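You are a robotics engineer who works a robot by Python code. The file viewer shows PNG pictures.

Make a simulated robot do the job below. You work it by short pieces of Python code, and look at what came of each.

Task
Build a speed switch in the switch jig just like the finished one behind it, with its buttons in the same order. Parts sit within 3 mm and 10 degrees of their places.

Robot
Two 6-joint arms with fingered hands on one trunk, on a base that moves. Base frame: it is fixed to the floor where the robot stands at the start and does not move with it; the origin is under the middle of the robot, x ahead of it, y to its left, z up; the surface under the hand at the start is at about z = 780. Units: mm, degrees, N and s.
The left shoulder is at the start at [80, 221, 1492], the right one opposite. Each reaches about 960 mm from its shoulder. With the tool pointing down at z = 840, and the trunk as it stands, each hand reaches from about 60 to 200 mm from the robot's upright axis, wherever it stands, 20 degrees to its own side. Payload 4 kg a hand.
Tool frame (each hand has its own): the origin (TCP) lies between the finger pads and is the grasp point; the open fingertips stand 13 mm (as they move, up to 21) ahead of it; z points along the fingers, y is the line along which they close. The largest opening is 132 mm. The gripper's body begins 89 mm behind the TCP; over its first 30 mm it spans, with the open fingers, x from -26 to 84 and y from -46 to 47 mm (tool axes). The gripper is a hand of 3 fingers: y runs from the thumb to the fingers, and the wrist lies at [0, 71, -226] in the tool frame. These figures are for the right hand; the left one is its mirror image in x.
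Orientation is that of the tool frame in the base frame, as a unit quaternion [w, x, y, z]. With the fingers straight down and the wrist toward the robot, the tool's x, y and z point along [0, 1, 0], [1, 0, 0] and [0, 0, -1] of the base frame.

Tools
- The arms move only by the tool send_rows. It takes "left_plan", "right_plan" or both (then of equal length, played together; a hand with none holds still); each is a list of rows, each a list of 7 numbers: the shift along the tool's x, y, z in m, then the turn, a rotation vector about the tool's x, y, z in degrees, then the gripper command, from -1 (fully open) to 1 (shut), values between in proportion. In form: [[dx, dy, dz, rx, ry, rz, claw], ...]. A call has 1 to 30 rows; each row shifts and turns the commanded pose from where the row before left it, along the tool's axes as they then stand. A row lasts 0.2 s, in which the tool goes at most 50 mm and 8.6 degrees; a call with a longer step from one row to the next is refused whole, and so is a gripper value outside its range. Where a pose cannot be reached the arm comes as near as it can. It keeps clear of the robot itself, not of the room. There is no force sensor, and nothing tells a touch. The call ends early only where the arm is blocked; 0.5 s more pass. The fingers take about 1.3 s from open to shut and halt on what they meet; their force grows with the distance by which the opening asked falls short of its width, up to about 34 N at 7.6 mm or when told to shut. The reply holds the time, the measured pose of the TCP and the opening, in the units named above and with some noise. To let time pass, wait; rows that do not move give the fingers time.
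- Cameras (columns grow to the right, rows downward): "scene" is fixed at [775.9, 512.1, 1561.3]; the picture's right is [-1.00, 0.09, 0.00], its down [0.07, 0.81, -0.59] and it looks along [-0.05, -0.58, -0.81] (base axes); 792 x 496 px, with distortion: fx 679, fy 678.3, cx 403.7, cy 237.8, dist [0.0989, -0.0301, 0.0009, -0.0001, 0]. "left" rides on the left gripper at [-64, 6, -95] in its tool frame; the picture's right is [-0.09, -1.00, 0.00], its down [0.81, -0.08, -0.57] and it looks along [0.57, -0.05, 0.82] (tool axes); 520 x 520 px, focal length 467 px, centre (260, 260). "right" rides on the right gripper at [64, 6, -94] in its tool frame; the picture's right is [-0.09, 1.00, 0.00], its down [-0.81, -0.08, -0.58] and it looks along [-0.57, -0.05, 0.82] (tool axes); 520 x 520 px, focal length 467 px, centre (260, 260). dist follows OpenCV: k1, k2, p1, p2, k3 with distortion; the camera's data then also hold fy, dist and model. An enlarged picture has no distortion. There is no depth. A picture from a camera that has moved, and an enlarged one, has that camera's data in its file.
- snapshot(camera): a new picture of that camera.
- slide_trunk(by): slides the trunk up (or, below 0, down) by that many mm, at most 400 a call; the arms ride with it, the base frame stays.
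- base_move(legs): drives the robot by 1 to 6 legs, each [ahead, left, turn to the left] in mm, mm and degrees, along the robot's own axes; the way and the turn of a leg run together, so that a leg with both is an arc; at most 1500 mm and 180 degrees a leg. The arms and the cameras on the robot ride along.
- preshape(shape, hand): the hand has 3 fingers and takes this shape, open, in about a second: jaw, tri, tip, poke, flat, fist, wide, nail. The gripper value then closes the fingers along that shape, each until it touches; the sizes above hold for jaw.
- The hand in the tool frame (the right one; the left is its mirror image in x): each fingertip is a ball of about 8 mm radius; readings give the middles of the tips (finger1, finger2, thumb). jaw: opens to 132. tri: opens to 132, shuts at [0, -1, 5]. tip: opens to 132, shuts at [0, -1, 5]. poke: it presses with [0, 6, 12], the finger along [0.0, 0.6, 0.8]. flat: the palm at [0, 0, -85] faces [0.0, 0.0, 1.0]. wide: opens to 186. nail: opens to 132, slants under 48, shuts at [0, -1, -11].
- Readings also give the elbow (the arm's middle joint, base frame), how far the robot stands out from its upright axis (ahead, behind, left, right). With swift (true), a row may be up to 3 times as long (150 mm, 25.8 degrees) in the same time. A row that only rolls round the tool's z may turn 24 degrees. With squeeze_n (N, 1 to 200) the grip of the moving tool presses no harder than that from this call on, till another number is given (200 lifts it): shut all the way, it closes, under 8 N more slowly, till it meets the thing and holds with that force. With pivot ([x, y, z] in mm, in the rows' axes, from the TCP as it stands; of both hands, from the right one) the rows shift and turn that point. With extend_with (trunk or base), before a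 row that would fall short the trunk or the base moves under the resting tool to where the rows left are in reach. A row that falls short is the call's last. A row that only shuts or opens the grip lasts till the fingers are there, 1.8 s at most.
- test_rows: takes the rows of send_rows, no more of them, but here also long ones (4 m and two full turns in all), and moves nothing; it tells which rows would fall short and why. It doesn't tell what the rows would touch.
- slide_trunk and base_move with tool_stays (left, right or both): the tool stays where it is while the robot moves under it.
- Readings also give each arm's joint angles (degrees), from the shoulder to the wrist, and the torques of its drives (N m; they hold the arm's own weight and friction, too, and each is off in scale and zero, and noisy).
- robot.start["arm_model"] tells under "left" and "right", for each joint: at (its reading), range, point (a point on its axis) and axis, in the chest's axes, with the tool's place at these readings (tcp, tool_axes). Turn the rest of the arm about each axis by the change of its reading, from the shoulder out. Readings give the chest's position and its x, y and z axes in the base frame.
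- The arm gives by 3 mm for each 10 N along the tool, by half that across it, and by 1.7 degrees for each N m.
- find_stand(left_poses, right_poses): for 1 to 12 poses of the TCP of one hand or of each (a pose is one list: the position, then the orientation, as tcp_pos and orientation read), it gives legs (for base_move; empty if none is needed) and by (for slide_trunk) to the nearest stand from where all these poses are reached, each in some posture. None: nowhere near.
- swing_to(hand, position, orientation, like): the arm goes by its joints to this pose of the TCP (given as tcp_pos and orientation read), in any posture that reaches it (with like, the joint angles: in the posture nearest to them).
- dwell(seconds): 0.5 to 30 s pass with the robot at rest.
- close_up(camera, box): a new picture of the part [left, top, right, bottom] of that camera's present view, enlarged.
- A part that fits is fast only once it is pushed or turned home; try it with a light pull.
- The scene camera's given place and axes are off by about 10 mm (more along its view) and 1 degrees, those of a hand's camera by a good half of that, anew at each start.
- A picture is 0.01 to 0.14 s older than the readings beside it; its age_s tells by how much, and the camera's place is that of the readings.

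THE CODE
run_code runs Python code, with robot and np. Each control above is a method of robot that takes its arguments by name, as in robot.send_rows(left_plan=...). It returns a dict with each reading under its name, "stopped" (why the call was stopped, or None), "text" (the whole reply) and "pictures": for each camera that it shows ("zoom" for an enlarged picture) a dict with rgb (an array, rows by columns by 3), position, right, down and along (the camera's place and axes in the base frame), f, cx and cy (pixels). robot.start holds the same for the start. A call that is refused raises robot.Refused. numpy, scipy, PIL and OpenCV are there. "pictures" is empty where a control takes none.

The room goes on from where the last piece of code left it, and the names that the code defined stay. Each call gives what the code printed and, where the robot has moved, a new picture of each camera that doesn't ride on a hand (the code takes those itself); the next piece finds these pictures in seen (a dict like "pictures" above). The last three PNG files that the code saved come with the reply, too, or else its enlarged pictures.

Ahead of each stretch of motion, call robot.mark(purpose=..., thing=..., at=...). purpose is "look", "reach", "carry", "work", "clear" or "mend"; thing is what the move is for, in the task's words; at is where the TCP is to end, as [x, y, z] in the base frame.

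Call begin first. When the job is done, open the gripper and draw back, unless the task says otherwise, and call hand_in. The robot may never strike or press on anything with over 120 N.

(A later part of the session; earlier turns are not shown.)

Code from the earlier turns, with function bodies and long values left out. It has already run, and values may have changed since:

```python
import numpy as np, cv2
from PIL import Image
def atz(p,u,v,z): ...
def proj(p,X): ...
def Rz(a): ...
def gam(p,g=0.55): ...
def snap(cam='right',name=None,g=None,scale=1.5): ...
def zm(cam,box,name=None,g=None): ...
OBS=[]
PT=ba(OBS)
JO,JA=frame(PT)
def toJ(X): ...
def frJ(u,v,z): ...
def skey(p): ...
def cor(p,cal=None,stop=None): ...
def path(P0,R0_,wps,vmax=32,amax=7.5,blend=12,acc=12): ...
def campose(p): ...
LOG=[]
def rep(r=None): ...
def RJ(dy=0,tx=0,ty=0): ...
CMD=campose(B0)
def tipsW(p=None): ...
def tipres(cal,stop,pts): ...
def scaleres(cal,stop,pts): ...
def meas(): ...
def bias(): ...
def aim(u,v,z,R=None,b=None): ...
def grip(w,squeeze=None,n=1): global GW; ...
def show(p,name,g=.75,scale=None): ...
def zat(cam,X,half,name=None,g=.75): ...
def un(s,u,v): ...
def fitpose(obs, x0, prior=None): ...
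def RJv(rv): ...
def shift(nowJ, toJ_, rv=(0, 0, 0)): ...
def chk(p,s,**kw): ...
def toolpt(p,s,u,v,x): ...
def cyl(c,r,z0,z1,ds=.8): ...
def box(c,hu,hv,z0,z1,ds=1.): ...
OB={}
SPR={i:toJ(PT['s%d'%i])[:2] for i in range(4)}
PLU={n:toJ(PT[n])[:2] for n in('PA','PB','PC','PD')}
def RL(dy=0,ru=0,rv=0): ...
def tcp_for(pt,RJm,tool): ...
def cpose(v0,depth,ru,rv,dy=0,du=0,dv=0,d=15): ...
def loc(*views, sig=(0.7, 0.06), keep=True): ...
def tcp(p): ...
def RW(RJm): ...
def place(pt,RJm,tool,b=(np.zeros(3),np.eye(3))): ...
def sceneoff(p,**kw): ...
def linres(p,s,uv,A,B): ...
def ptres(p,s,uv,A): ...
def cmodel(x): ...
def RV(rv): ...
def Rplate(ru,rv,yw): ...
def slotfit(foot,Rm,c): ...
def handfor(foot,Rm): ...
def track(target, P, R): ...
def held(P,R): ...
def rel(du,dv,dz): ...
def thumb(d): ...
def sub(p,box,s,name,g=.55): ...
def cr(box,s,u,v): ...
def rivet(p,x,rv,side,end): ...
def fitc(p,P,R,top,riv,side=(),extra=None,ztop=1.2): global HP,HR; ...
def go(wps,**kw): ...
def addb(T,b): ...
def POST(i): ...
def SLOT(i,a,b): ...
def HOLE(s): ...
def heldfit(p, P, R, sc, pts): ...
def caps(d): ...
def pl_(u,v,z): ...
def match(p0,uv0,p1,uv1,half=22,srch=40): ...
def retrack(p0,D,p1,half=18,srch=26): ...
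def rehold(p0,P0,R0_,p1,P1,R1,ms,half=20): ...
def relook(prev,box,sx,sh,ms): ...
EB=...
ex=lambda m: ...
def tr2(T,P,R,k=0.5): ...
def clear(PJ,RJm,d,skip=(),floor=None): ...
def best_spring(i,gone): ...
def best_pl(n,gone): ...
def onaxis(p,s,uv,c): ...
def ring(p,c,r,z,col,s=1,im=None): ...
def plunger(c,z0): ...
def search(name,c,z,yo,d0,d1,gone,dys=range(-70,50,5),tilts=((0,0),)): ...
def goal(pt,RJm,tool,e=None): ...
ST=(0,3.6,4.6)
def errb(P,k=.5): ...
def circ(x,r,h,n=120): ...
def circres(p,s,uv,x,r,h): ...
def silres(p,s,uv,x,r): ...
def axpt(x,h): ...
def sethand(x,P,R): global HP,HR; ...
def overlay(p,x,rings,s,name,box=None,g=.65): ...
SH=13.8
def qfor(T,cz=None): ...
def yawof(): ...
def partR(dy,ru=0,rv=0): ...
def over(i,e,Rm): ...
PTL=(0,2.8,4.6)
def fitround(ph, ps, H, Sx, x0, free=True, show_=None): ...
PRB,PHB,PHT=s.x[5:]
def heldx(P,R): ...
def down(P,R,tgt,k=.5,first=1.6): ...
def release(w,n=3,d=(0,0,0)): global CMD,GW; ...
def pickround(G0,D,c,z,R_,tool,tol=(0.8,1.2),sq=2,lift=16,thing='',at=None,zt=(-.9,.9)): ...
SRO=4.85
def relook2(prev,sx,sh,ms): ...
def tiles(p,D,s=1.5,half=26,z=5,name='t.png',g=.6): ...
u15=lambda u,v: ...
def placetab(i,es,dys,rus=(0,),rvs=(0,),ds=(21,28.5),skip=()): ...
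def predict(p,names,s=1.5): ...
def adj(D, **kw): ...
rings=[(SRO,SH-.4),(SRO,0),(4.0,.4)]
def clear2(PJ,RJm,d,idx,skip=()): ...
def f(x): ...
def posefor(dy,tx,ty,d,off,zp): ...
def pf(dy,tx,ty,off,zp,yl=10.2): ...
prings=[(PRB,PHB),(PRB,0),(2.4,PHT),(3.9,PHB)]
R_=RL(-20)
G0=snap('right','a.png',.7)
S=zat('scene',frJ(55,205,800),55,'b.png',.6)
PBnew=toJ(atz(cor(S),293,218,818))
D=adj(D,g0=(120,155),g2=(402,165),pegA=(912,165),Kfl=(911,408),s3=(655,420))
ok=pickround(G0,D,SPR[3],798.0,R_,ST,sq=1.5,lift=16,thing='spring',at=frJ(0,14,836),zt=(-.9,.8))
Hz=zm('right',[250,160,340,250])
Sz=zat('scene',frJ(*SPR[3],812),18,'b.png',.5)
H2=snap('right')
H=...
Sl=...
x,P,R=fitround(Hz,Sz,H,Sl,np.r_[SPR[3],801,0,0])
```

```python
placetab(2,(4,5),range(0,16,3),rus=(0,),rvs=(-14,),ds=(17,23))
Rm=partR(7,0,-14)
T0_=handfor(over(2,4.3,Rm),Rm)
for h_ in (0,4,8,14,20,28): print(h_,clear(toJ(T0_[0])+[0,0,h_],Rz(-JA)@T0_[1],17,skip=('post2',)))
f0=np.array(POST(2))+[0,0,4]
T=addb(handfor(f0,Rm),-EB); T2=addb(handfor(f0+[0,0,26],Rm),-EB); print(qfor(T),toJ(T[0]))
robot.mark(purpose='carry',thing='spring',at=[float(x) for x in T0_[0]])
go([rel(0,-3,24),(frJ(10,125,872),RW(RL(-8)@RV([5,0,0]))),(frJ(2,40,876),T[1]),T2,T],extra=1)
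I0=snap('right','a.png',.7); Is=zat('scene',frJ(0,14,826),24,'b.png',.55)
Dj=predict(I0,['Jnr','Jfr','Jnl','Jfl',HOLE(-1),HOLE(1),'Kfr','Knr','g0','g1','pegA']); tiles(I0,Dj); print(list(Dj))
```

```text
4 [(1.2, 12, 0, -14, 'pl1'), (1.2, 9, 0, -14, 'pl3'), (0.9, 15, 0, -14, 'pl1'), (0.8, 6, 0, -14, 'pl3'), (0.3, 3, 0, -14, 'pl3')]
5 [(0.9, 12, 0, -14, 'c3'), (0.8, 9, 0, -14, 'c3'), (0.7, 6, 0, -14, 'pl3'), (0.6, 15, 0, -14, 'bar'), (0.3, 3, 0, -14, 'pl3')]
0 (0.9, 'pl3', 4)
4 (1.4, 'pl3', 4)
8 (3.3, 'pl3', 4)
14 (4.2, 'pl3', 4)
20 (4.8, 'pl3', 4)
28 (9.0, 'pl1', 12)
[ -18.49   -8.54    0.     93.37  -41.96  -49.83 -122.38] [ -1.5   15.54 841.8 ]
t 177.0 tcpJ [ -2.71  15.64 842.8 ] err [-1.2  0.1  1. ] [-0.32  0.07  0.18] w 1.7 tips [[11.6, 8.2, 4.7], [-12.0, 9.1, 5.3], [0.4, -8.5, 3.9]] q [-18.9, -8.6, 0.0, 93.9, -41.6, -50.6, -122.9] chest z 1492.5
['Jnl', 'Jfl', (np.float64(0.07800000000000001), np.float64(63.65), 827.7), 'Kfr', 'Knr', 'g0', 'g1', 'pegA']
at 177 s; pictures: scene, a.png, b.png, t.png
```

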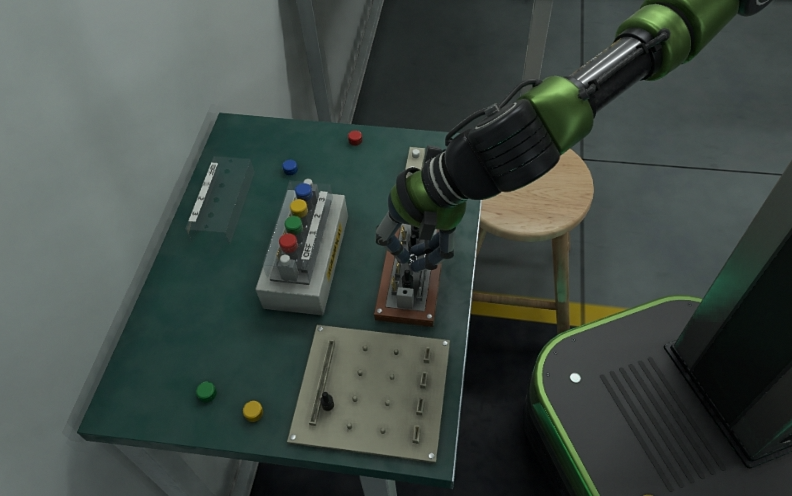

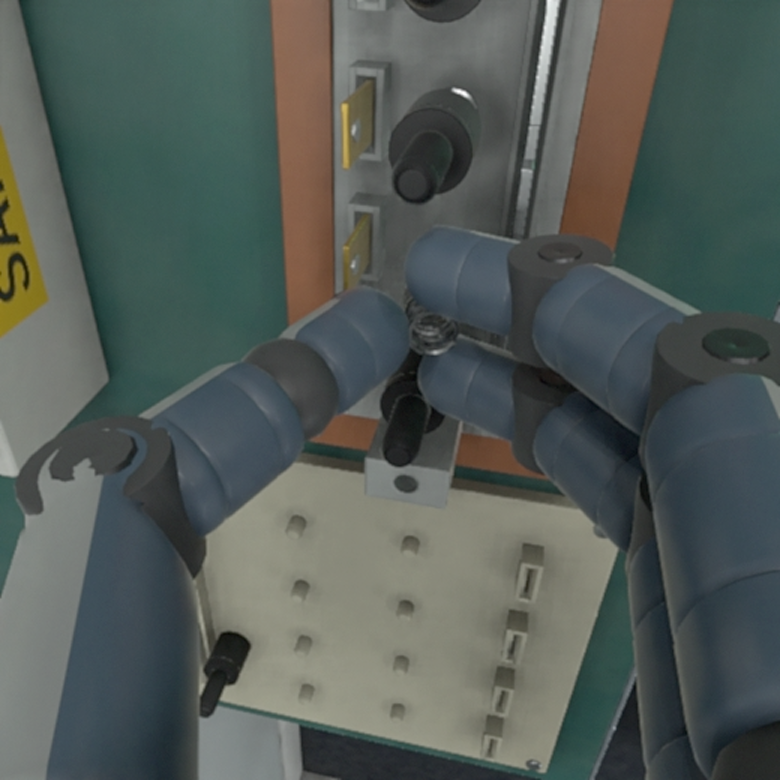

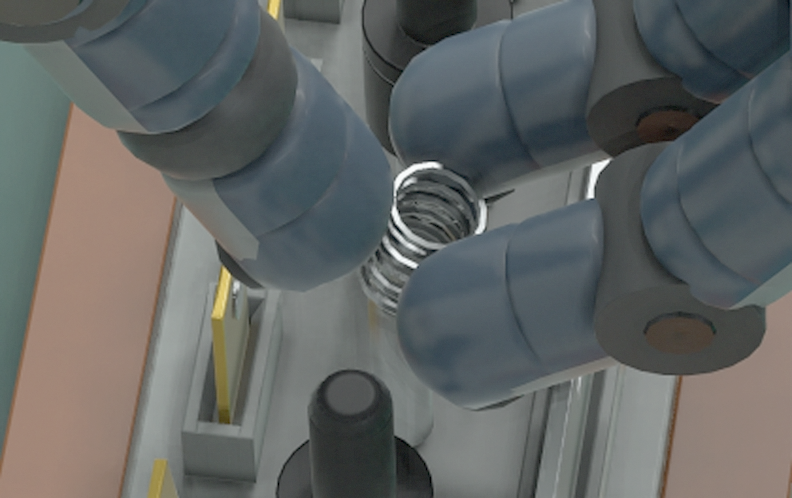

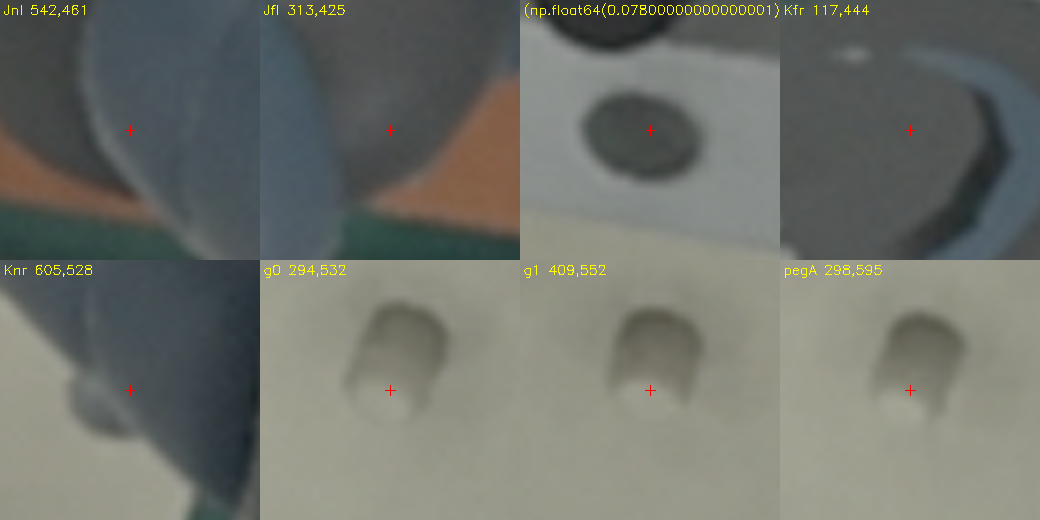

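```python
Dj=adj(Dj,k2=(643,137),g0=(383,400),g1=(650,401),pegA=(905,406))
P,R=loc((I0,1.5,Dj)); print(heldx(P,R))
Hz=zm('right',[250,160,340,250])
H=[('r',uv,SRO,SH-.4) for uv in [(213,620),(265,662),(330,674),(420,643),(475,585),(492,520),(475,470),(240,447),(300,410)]]+[('s',(166,345),SRO),('r',(186,283),SRO,.4)]
Sl=[('r',uv,SRO,SH-.4) for uv in [(393,205),(403,172),(430,161),(465,175),(487,215),(400,232)]]+[('r',uv,SRO,.4) for uv in[(360,272),(368,297),(395,315)]]
x,P,R=fitround(Hz,Is,H,Sl,heldx(P,R))
overlay(Hz,x,rings,1.5,'a.png'); overlay(Is,x,rings,2,'b.png',box=[280,120,560,460])
print(POST(2),Rz(-JA)@(P-CMD[0]),proj(cor(Is),frJ(*pl_(0,14,797))))
Hw=zm('right',[200,20,380,200]); im=cv2.resize(gam(Hw,.55),None,fx=1.5,fy=1.5,interpolation=cv2.INTER_CUBIC)
for X in [SLOT(i,a,b) for i in(1,2) for a in(-1,1) for b in(-1,1)]:
    q=(proj(cor(Hw),frJ(*X))[0]+.5)*1.5-.5; cv2.drawMarker(im,(int(q[0]),int(q[1])),(255,0,0),0,8)
Image.fromarray(im).save('c.png')
```

```text
loc [-0.14 -0.09 -0.64 -0.02  0.01 -0.  ] res [0.7 0.4 0.7 1.1] tcpJ [ -1.02  16.66 840.13]
[ -1.57  15.71 824.63  -0.2  -13.88]
res [ 0.3  1.6  1.4 -0.6 -0.7  0.7  0.8 -0.4  1.6 -0.5  0.3 -2.8 -0.3  1.1 -0.9 -0.3  1.1 -0.3  0.5 -0.6  0.3  0.8 -0.5 -0.   0. ]
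part [ -1.49  16.23 824.41  -0.28 -13.8 ] foot in tool [ 0.77  3.61 14.88] axis in tool deg [-1.08  2.59]
(np.float64(-0.21599999999999997), np.float64(14.65), 821.1) [ 0.56  1.79 -2.11] [[403.39 419.14]]
at 177 s; pictures: a.png, b.png, c.png
```

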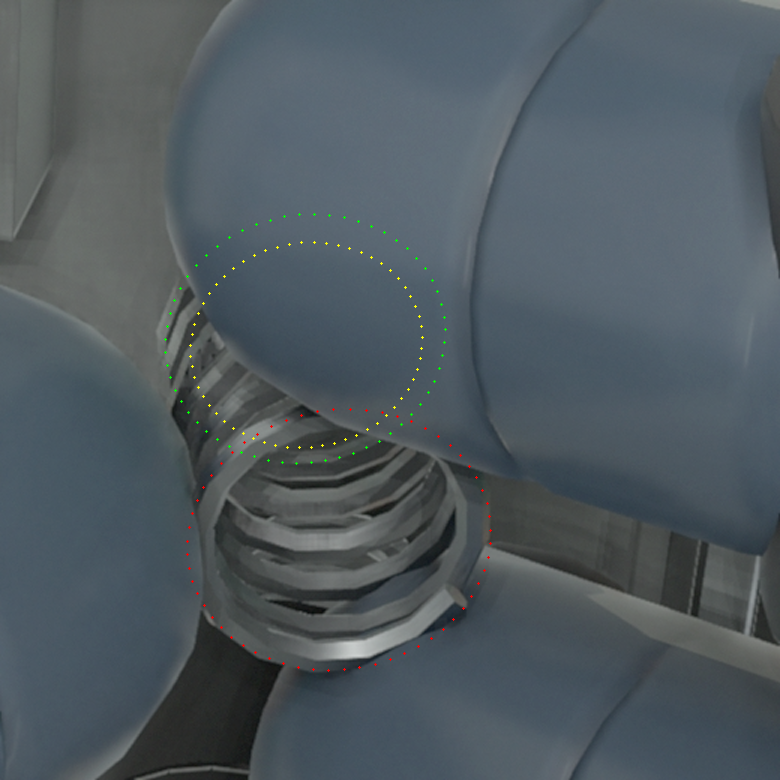

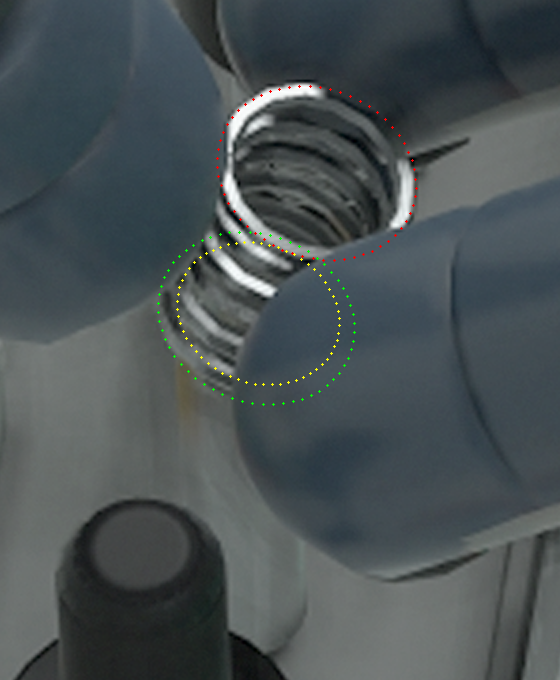

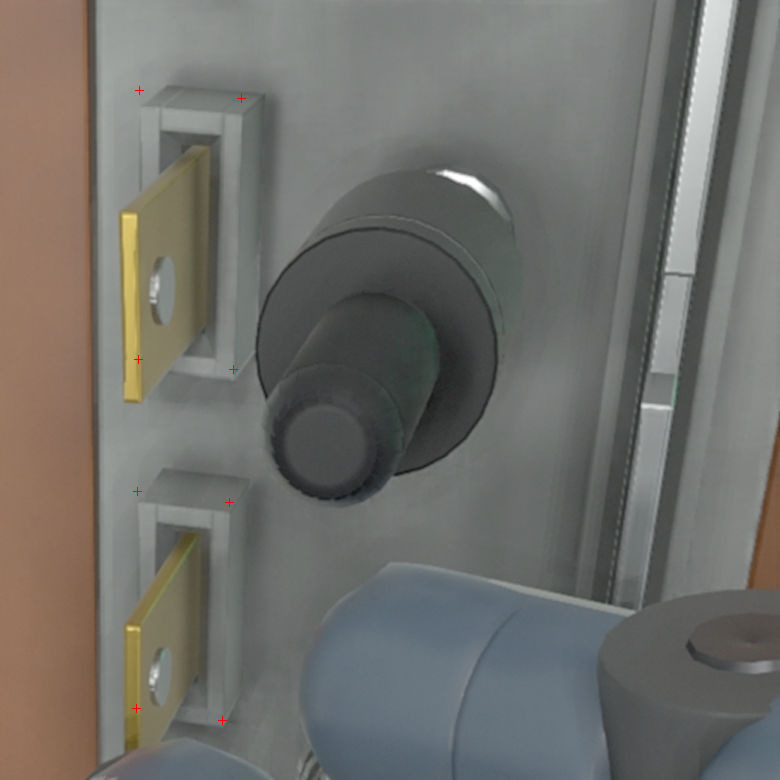

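```python
SL={}
for X in [SLOT(i,a,b) for i in(1,2) for a in(-1,1) for b in(-1,1)]:
    q=(proj(cor(Hw),frJ(*X))[0]+.5)*1.5-.5
    for uv in [(140,105),(241,113),(234,379),(138,502),(229,513),(222,725)]:
        if np.hypot(*(q-uv))<20: SL[tuple(X)]=uv
P,R=loc((I0,1.5,Dj),(Hw,1.5,SL),sig=(.9,.08),keep=False); print(heldx(P,R))
H=[('r',uv,SRO,SH-.4) for uv in [(210,617),(265,660),(330,671),(420,640),(473,585),(490,520),(475,470),(240,445),(300,408)]]+[('s',(158,335),SRO),('r',(183,283),SRO,.4)]
x,P,R=fitround(Hz,Is,H,Sl,heldx(P,R),free=False)
print(Rz(-JA)@(P-CMD[0]))
```

```text
loc [-0.27 -0.38 -0.29 -0.04  0.02 -0.01] res [0.8 0.5 0.7 1.2 0.2 0.8 0.3 0.6 0.9 0.4] tcpJ [ -1.09  16.33 840.45]
[ -1.64  15.23 825.17  -0.29 -13.8 ]
res [ 0.7  1.4  1.2 -0.3 -0.1  0.9  1.3 -0.   2.  -0.2  0.5 -2.2 -0.3  0.9 -1.1 -0.6  1.8 -0.9  0.3 -0.5 -0.1  0.3 -0.2  0.  -0.1]
part [ -1.33  15.98 824.06   0.04 -14.57] foot in tool [ 0.12  3.39 16.  ] axis in tool deg [-0.85  3.4 ]
[ 0.38  0.85 -1.4 ]
at 177 s; pictures: none, as the robot has not moved
```

```python
tg=np.array([0.25,14.45,816.9]); prev=(I0,Dj,Is,P,R)
down(P,R,tg,k=.15,first=1.2)
I1=snap('right'); P1,R1=loc((I1,1,retrack(I0,list(Dj)+list(SL),I1,10,14)),keep=False,sig=(.9,.1))
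Hz=zm('right',[250,160,340,250]); x=heldx(P1,R1); print(x); Is=zat('scene',frJ(0,14,826),24)
overlay(Hz,x,rings,1.5,'a.png'); overlay(Is,x,rings,2,'b.png',box=[180,120,560,460])
```

```text
cmd [ 1.37 -1.4  -7.19]
t 178.3 tcpJ [  0.17  13.56 833.6 ] err [ 0.3  -0.58 -1.01] [-0.25  0.16  0.11] w 1.7 tips [[11.6, 8.2, 4.7], [-12.0, 9.1, 5.3], [0.4, -8.5, 3.9]] q [-18.3, -8.4, 0.0, 92.4, -42.0, -49.3, -122.3] chest z 1492.5
loc [ 0.24 -0.16 -0.6  -0.02 -0.   -0.01] res [0.4 0.1 0.1 0.  0.1 0.6 0.4 0.3 0.4] tcpJ [  1.3   14.41 832.7 ]
[  1.09  14.01 816.36   0.08 -14.57]
at 178 s; pictures: scene, a.png, b.png
```

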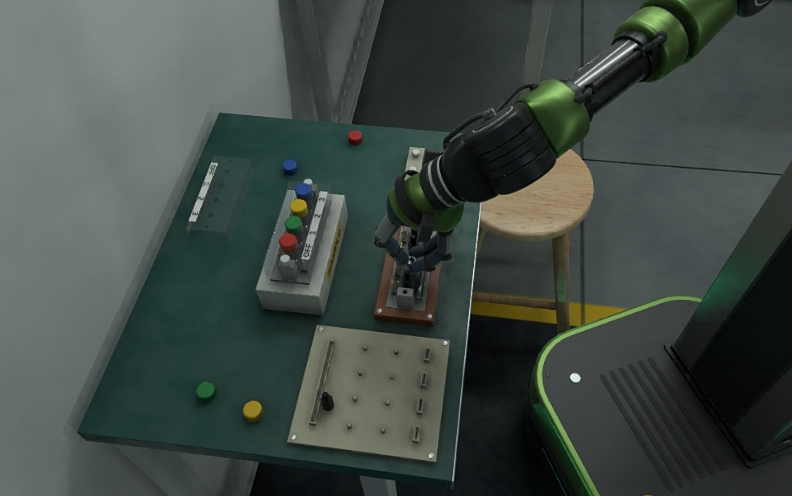

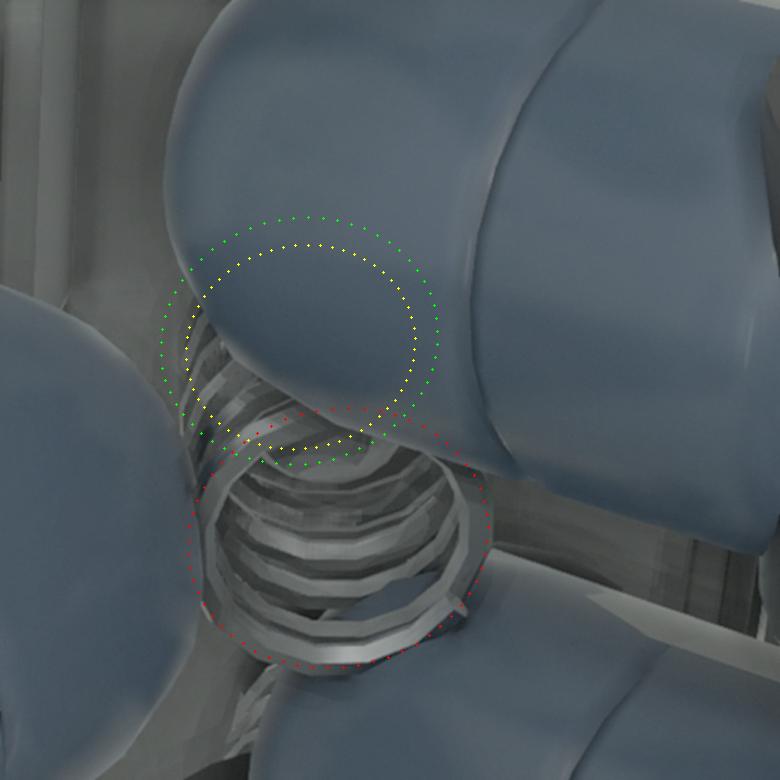

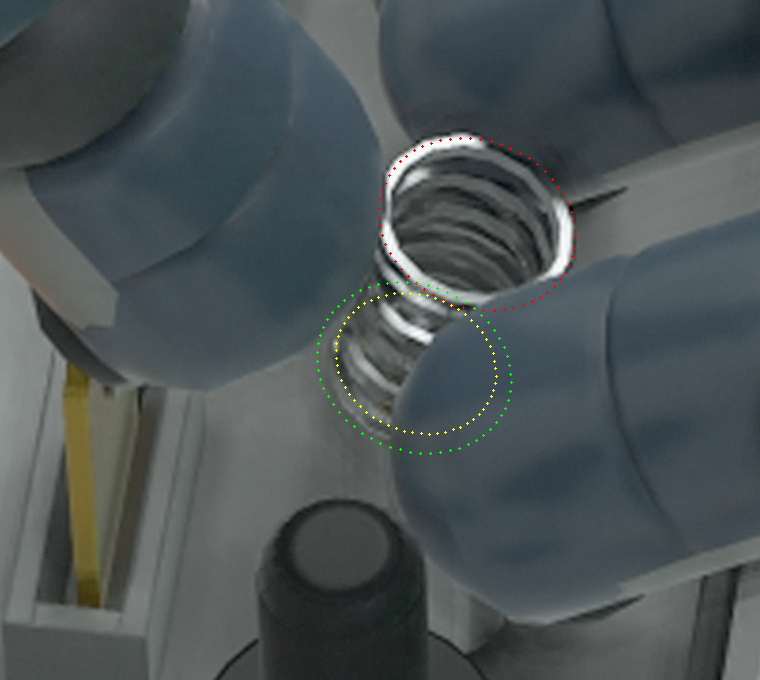

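```python
robot.mark(purpose='clear',thing='spring',at=[float(x) for x in CMD[0]])
release(6,d=(-.6,0,.5))
A=zm('right',[190,110,370,290]); show(A,'a.png',.55); S=zat('scene',frJ(0,14,820),32,'b.png',.55)
Sb=zat('scene',frJ(*PLU['PB'],802),25,'c.png',.6)
print(proj(cor(Sb),PT['PB']))
```

```text
t 179.4 tcpJ [  0.53  13.75 833.7 ] err [ 1.27 -0.39 -1.41] [-0.32  0.07  0.18] w 5.5 tips [[11.2, 9.9, 4.9], [-11.7, 10.4, 5.4], [-0.4, -10.6, 4.4]] q [-18.3, -8.3, 0.0, 92.4, -42.0, -49.2, -122.3] chest z 1492.5
[[375.26 182.8 ]]
at 179 s; pictures: scene, a.png, b.png, c.png
```

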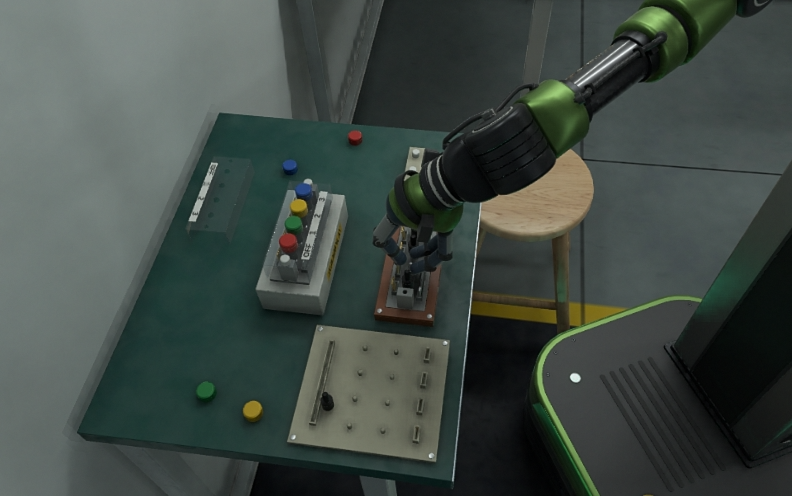

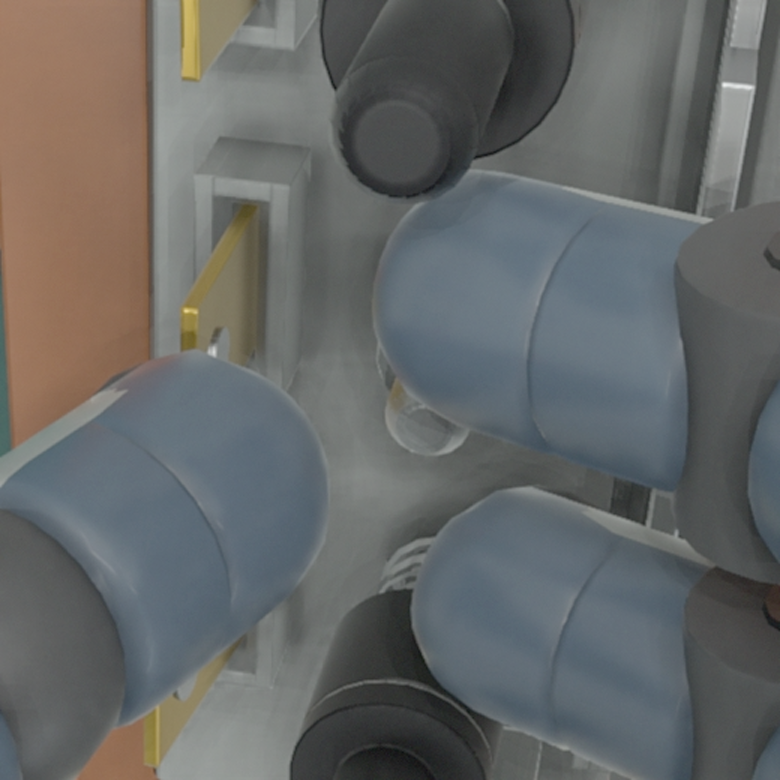

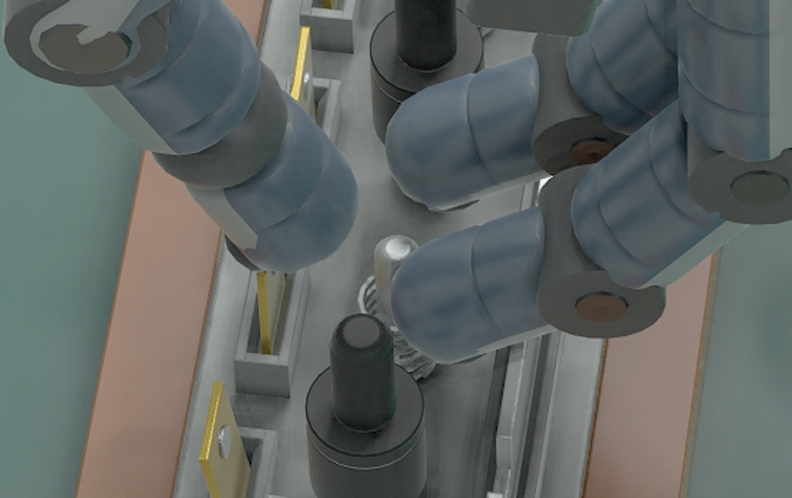

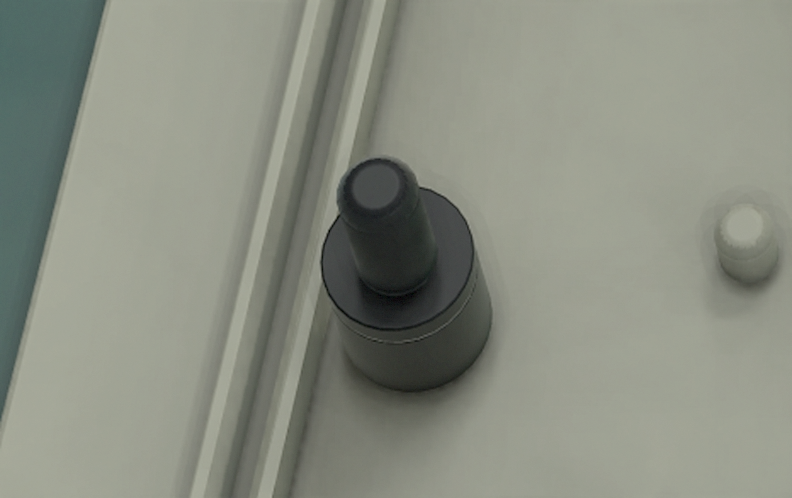

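```python
OB['spr2']=OB['spr3']+np.array([0,-28,0])
PBnew=toJ(atz(cor(Sb),377,185,818)); print('PB',PBnew)
PLU['PB']=PBnew[:2]; PT['PB']=frJ(*PBnew); OB['PB']=plunger(PLU['PB'],785.4)
print(OB['trayslot'].min(0),OB['trayslot'].max(0))
for dy in (-60,-45,-30,-15,0,15,30): print(search('PB',PLU['PB'],799.9,2.8,29.5,22,(),dys=[dy],tilts=[(0,0),(5,0)]))
print(toJ(atz(cor(Sb),350,110,793)),toJ(atz(cor(Sb),300,110,793)))
```

```text
PB [ 74.29 208.18 818.  ]
[ 83.  125.  787.4] [ 91.  235.  793.4]
[(-2.2, -60, (0, 0), (99, None), (-2.2, 'trayslot')), (-2.7, -60, (5, 0), (99, None), (-2.7, 'trayslot'))]
[(-1.1, -45, (5, 0), (99, None), (-1.1, 'trayslot')), (-1.9, -45, (0, 0), (99, None), (-1.9, 'trayslot'))]
[(-0.6, -30, (5, 0), (99, None), (-0.6, 'trayslot')), (-2.0, -30, (0, 0), (99, None), (-2.0, 'trayslot'))]
[(-0.1, -15, (5, 0), (99, None), (-0.1, 'trayslot')), (-1.4, -15, (0, 0), (99, None), (-1.4, 'trayslot'))]
[(-0.0, 0, (5, 0), (99, None), (-0.0, 'trayslot')), (-1.3, 0, (0, 0), (99, None), (-1.3, 'trayslot'))]
[(-0.3, 15, (5, 0), (99, None), (-0.3, 'trayslot')), (-1.5, 15, (0, 0), (99, None), (-1.5, 'trayslot'))]
[(-0.6, 30, (5, 0), (99, None), (-0.6, 'trayslot')), (-2.1, 30, (0, 0), (99, None), (-2.1, 'trayslot'))]
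[ 84.01 190.66 793.  ] [ 88.94 191.31 793.  ]
at 179 s; pictures: none, as the robot has not moved
```

```python
print(search('PB',PLU['PB'],800.8,2.8,29.5,22,(),dys=[0],tilts=[(4,0)]))
c=PLU['PB']; R_=RL(0)@RV([4,0,0])
robot.mark(purpose='reach',thing='plunger',at=[float(x) for x in goal([*c,800.8],R_,PTL)[0]])
go([rel(0,0,36),(frJ(12,55,879),RW(RL(5)@RV([9,0,0]))),(frJ(52,145,872),RW(R_)),goal([*c,850],R_,PTL),goal([*c,833],R_,PTL),goal([*c,813.5],R_,PTL)],w=13,wspan=(.3,.7),extra=1)
G0=snap('right','a.png',.7)
PT['g4']=frJ(43.2,230.9,791.2); PT['g5']=frJ(3.3,230.8,791)
D=predict(G0,['g0','g1','g2','g3','pegA','pegB','PB','Knr','Kfr','Knl','Kfl','yellow']); print(list(D)); tiles(G0,D)
Sj=zat('scene',frJ(0,0,815),60,'c.png',.6)
```

```text
[(0.6, 0, (4, 0), (99, None), (0.6, 'trayslot'))]
t 182.4 tcpJ [ 77.57 207.45 818.4 ] err [ 2.6  -0.73 -1.08] [-0.02  0.08 -0.02] w 13.5 tips [[11.9, 13.7, 5.2], [-12.8, 13.8, 5.1], [-0.2, -16.2, 4.3]] q [-25.0, 33.0, 0.0, 35.8, -47.0, -50.0, -100.8] chest z 1492.8
['pegA', 'pegB', 'PB', 'Kfl', 'yellow']
at 182 s; pictures: scene, a.png, t.png, c.png
```

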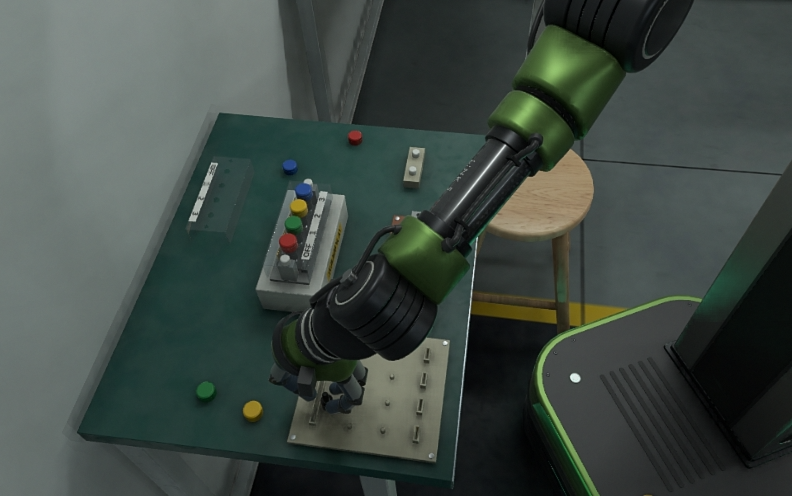

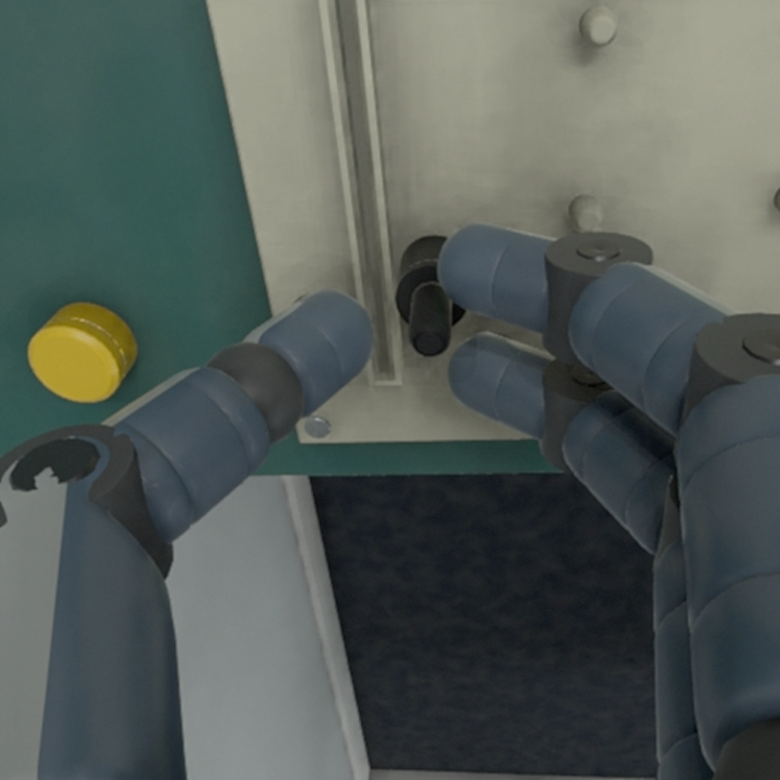

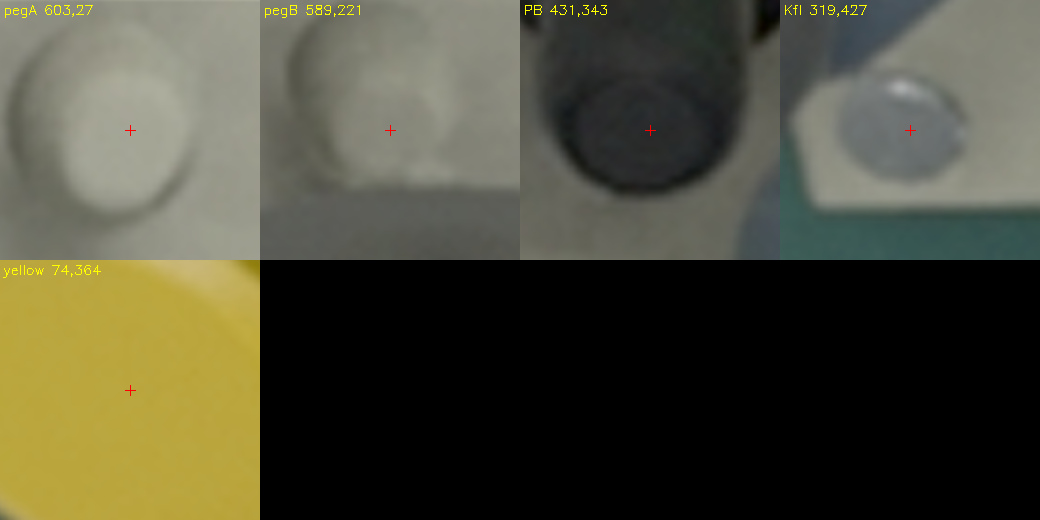

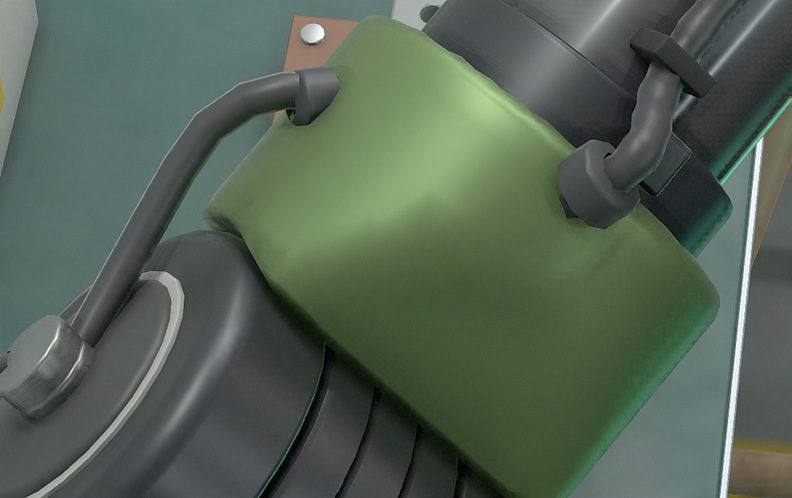

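```python
Zy=zm('right',[10,190,100,280]); Gy=G0
D=adj(D,pegA=(124,140),pegB=(386,137),PB=(641,133),Kfl=(901,131))
ok=pickround(G0,D,PLU['PB'],800.8,R_,PTL,sq=3,lift=22,thing='plunger',at=frJ(0,14,836),zt=(-.6,.7))
print(ok)
H3=zm('right',[205,110,365,270]); show(H3,'a.png',.55); Sx=zat('scene',frJ(*PLU['PB'],822),32,'b.png',.55); show(Zy,'c.png',.8)
```

```text
loc [-0.28 -0.12 -0.03 -0.    0.    0.02] res [0.4 0.4 0.4 0.7] tcpJ [ 77.63 208.11 817.39]
err [ 2.67 -0.08 -2.1 ]
t 183.7 tcpJ [ 74.97 207.95 806.  ] err [ 0.53 -0.28 -1.32] [-0.02  0.08 -0.02] w 13.5 tips [[11.9, 13.7, 5.2], [-12.8, 13.8, 5.1], [-0.2, -16.2, 4.3]] q [-25.2, 35.1, 0.0, 29.8, -49.6, -47.5, -96.7] chest z 1492.8
loc [ 0.03 -0.13  0.22 -0.   -0.    0.01] res [0.5 0.6] tcpJ [ 75.35 208.18 805.22]
off in tool [-0.   -1.45 -0.26]
loc [-0.38  0.96 -0.25  0.01  0.    0.  ] res [0.4 0.6] tcpJ [ 76.28 208.55 805.41]
off in tool [ 0.35 -0.5  -0.14]
t 185.5 tcpJ [ 78.45 208.49 805.7 ] err [ 2.93  0.26 -1.89] [0.07 0.01 0.05] w 7.3 tips [[12.4, 11.9, 5.8], [-11.8, 10.1, 4.5], [-0.4, -12.7, 3.8]] q [-25.2, 35.7, 0.0, 28.7, -50.1, -47.1, -96.2] chest z 1492.8
t 187.0 tcpJ [ 76.96 207.82 827.9 ] err [ 1.45 -0.41 -1.69] [-0.02  0.08  0.05] w 6.6 tips [[12.4, 11.9, 5.8], [-11.8, 10.1, 4.5], [0.0, -12.9, 4.0]] q [-25.2, 31.4, 0.0, 40.5, -45.2, -52.2, -103.5] chest z 1492.8
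True
at 187 s; pictures: scene, a.png, b.png, c.png
```

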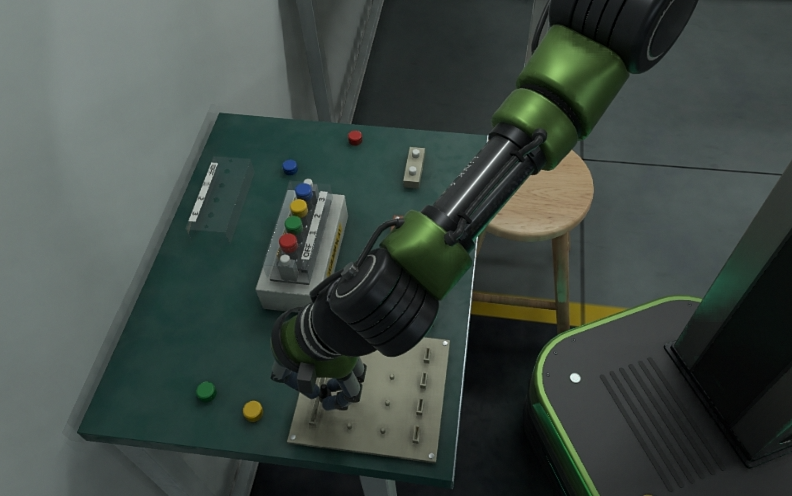

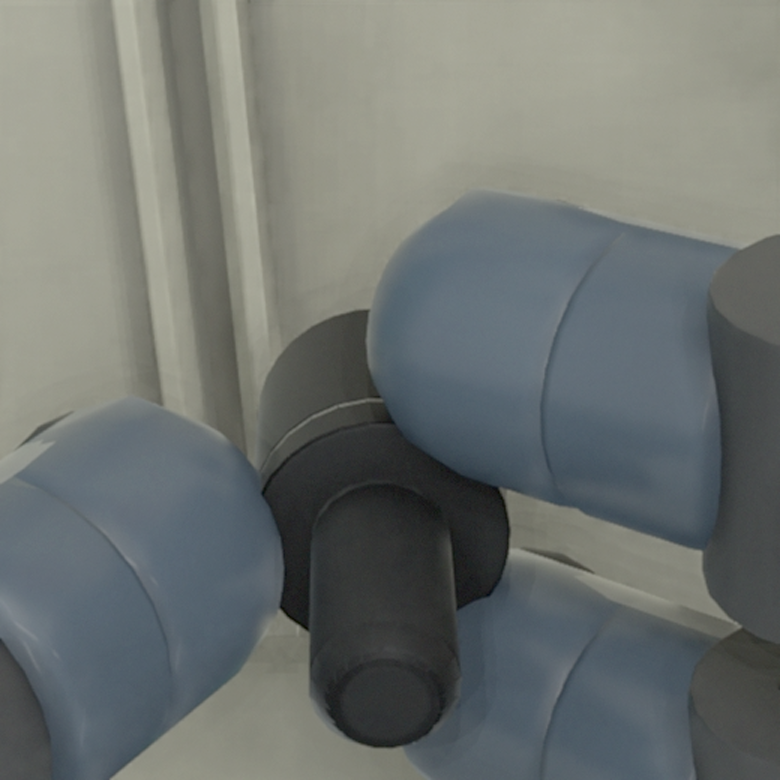

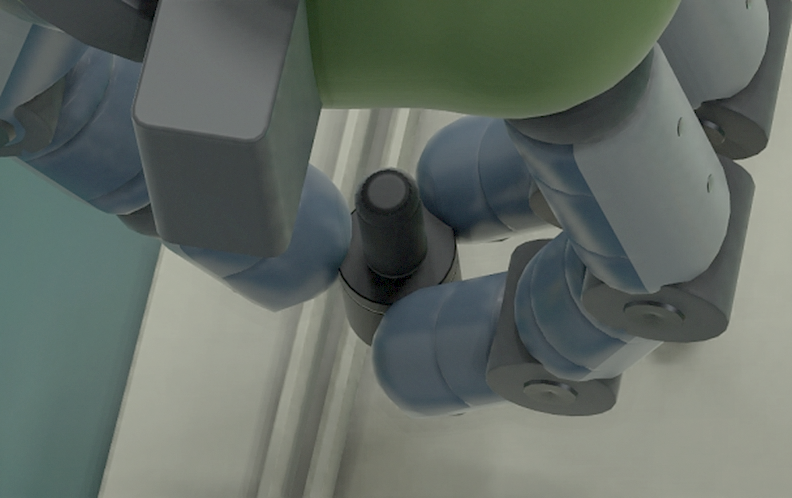

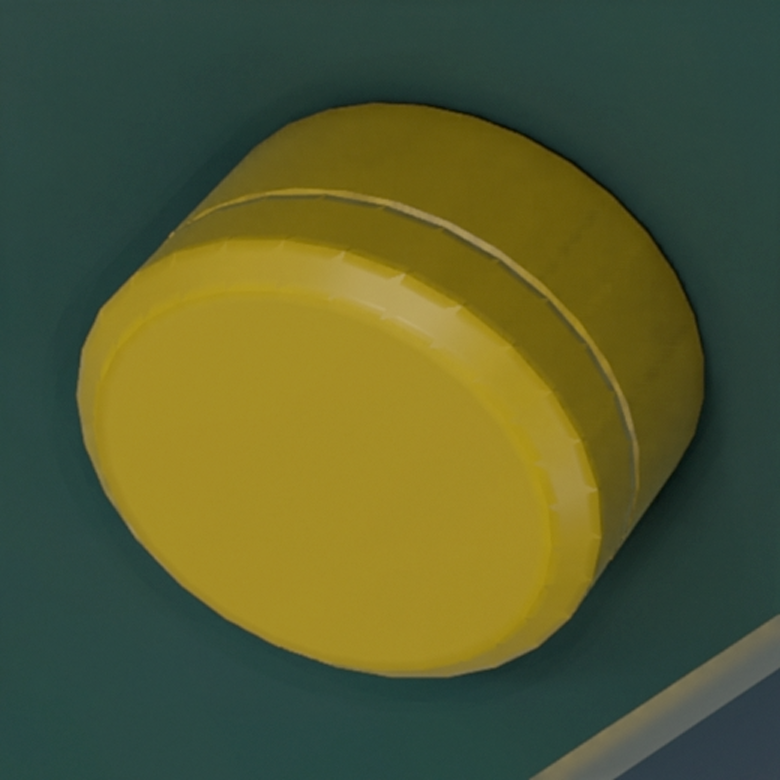

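```python
del OB['PB']
H2=snap('right'); P,R=loc((H2,1,retrack(G0,['pegA','pegB','Kfl','yellow'],H2,12,20)),keep=False)
H=[('c',(386,700),PHT),('r',(264,490),PRB,PHB),('r',(310,443),PRB,PHB),('r',(380,422),PRB,PHB),('r',(510,525),PRB,PHB),('r',(492,593),PRB,PHB),('r',(290,617),PRB,PHB),('r',(305,330),PRB,0),('r',(265,380),PRB,0),('r',(360,310),PRB,0)]
Sl=[('c',(386,191),PHT),('r',(339,270),PRB,PHB),('r',(457,248),PRB,PHB),('r',(360,297),PRB,PHB),('r',(385,305),PRB,PHB),('r',(357,332),PRB,0),('r',(371,343),PRB,0)]
x,P,R=fitround(H3,Sx,H,Sl,np.r_[PLU['PB'],807,0,0])
overlay(H3,x,prings,1.5,'a.png'); overlay(Sx,x,prings,1.5,'b.png',box=[250,120,550,400])
placetab(2,(4,6),range(-10,21,5),rus=(0,),rvs=(-6,-3,0),ds=(22,28))
```

```text
loc [-0.64  0.81 -0.74  0.01  0.01  0.03] res [ 0.6 15.5  4.9] tcpJ [ 76.3  208.72 826.43]
res [ 0.1  4.7 -0.4 -0.6  0.3  0.1  0.8  0.8  0.6  0.6 -0.4  0.4  0.   0.5  0.5  1.   0.2 -0.4 -1.4  0.1  0.1 -0.   0.  -0.4]
part [ 74.8  208.5  807.92   0.21  -3.15] foot in tool [ 0.33  2.8  18.33] axis in tool deg [ 0.11 -0.82]
4 [(2.6, 5, 0, -3, 'pl1'), (2.6, 5, 0, -6, 'pl1'), (2.0, 5, 0, 0, 'c3'), (1.8, 10, 0, 0, 'pl1'), (1.8, 10, 0, -3, 'pl1')]
6 [(1.8, 5, 0, -6, 'bar'), (1.4, 10, 0, -6, 'bar'), (1.3, 0, 0, -6, 'pl3'), (1.0, 10, 0, -3, 'c3'), (0.9, 5, 0, -3, 'c3')]
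at 187 s; pictures: a.png, b.png
```

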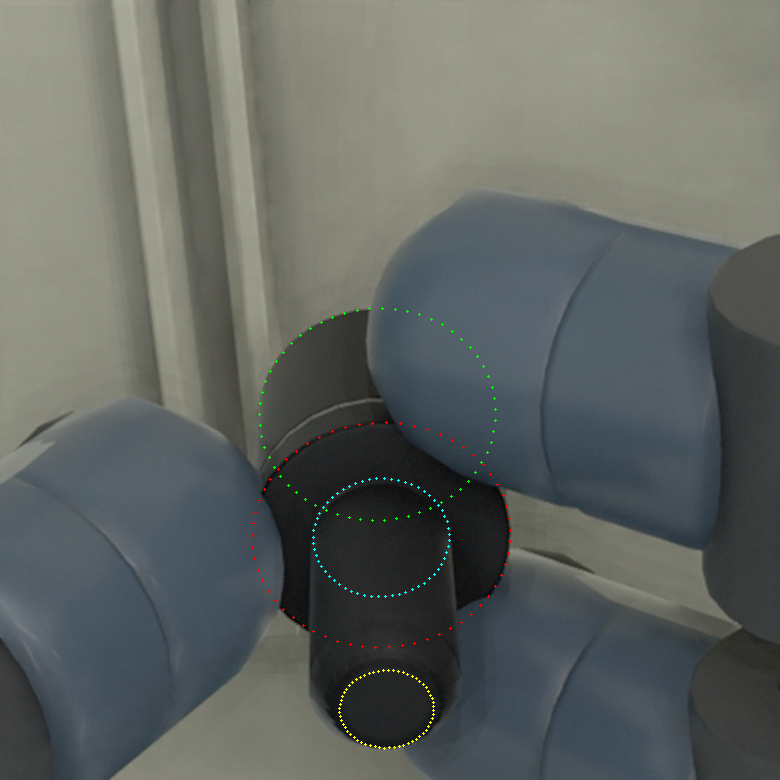

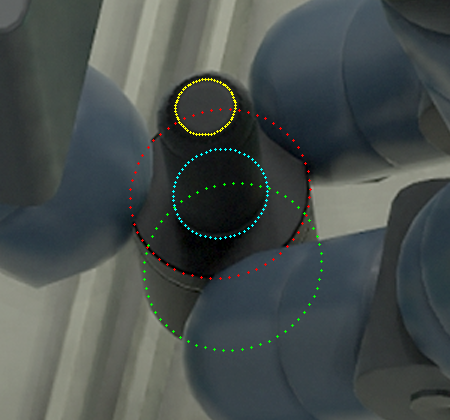

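```python
Rm=partR(5,0,-4)
T=addb(handfor(over(2,-4.5,Rm),Rm),-EB); T2=addb(handfor(over(2,-27,Rm),Rm),-EB)
robot.mark(purpose='carry',thing='plunger',at=[float(x) for x in handfor(over(2,4.5,Rm),Rm)[0]])
go([rel(-3,-6,20),(frJ(42,130,873),CMD[1]),(frJ(6,42,877),T[1]),T2,T],extra=1)
I0=snap('right','a.png',.7); Is=zat('scene',frJ(0,14,832),32,'b.png',.55)
Dj=predict(I0,['Jfl',HOLE(1),'Kfr','Knr','g0','g1']+list(SL)); tiles(I0,Dj); print(list(Dj))
```

```text
t 189.4 tcpJ [ -1.07  14.39 843.1 ] err [ 0.05 -0.84 -2.19] [-0.01  0.06  0.19] w 6.5 tips [[12.4, 11.9, 5.8], [-11.8, 10.1, 4.5], [0.0, -12.9, 4.0]] q [-16.2, -6.3, 0.0, 93.8, -33.5, -55.4, -128.8] chest z 1492.1
['Jfl', (np.float64(0.07800000000000001), np.float64(63.65), 827.7), 'Kfr', 'Knr', 'g0', 'g1', (np.float64(13.0117), np.float64(-22.480700000000002), 804.1), (np.float64(13.120299999999999), np.float64(-4.380699999999999), 804.1), (np.float64(20.1117), np.float64(-22.523300000000003), 804.1), (np.float64(13.179699999999999), np.float64(5.519299999999999), 804.1), (np.float64(13.288299999999998), np.float64(23.6193), 804.1), (np.float64(20.2797), np.float64(5.476699999999999), 804.1)]
at 189 s; pictures: scene, a.png, b.png, t.png
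```

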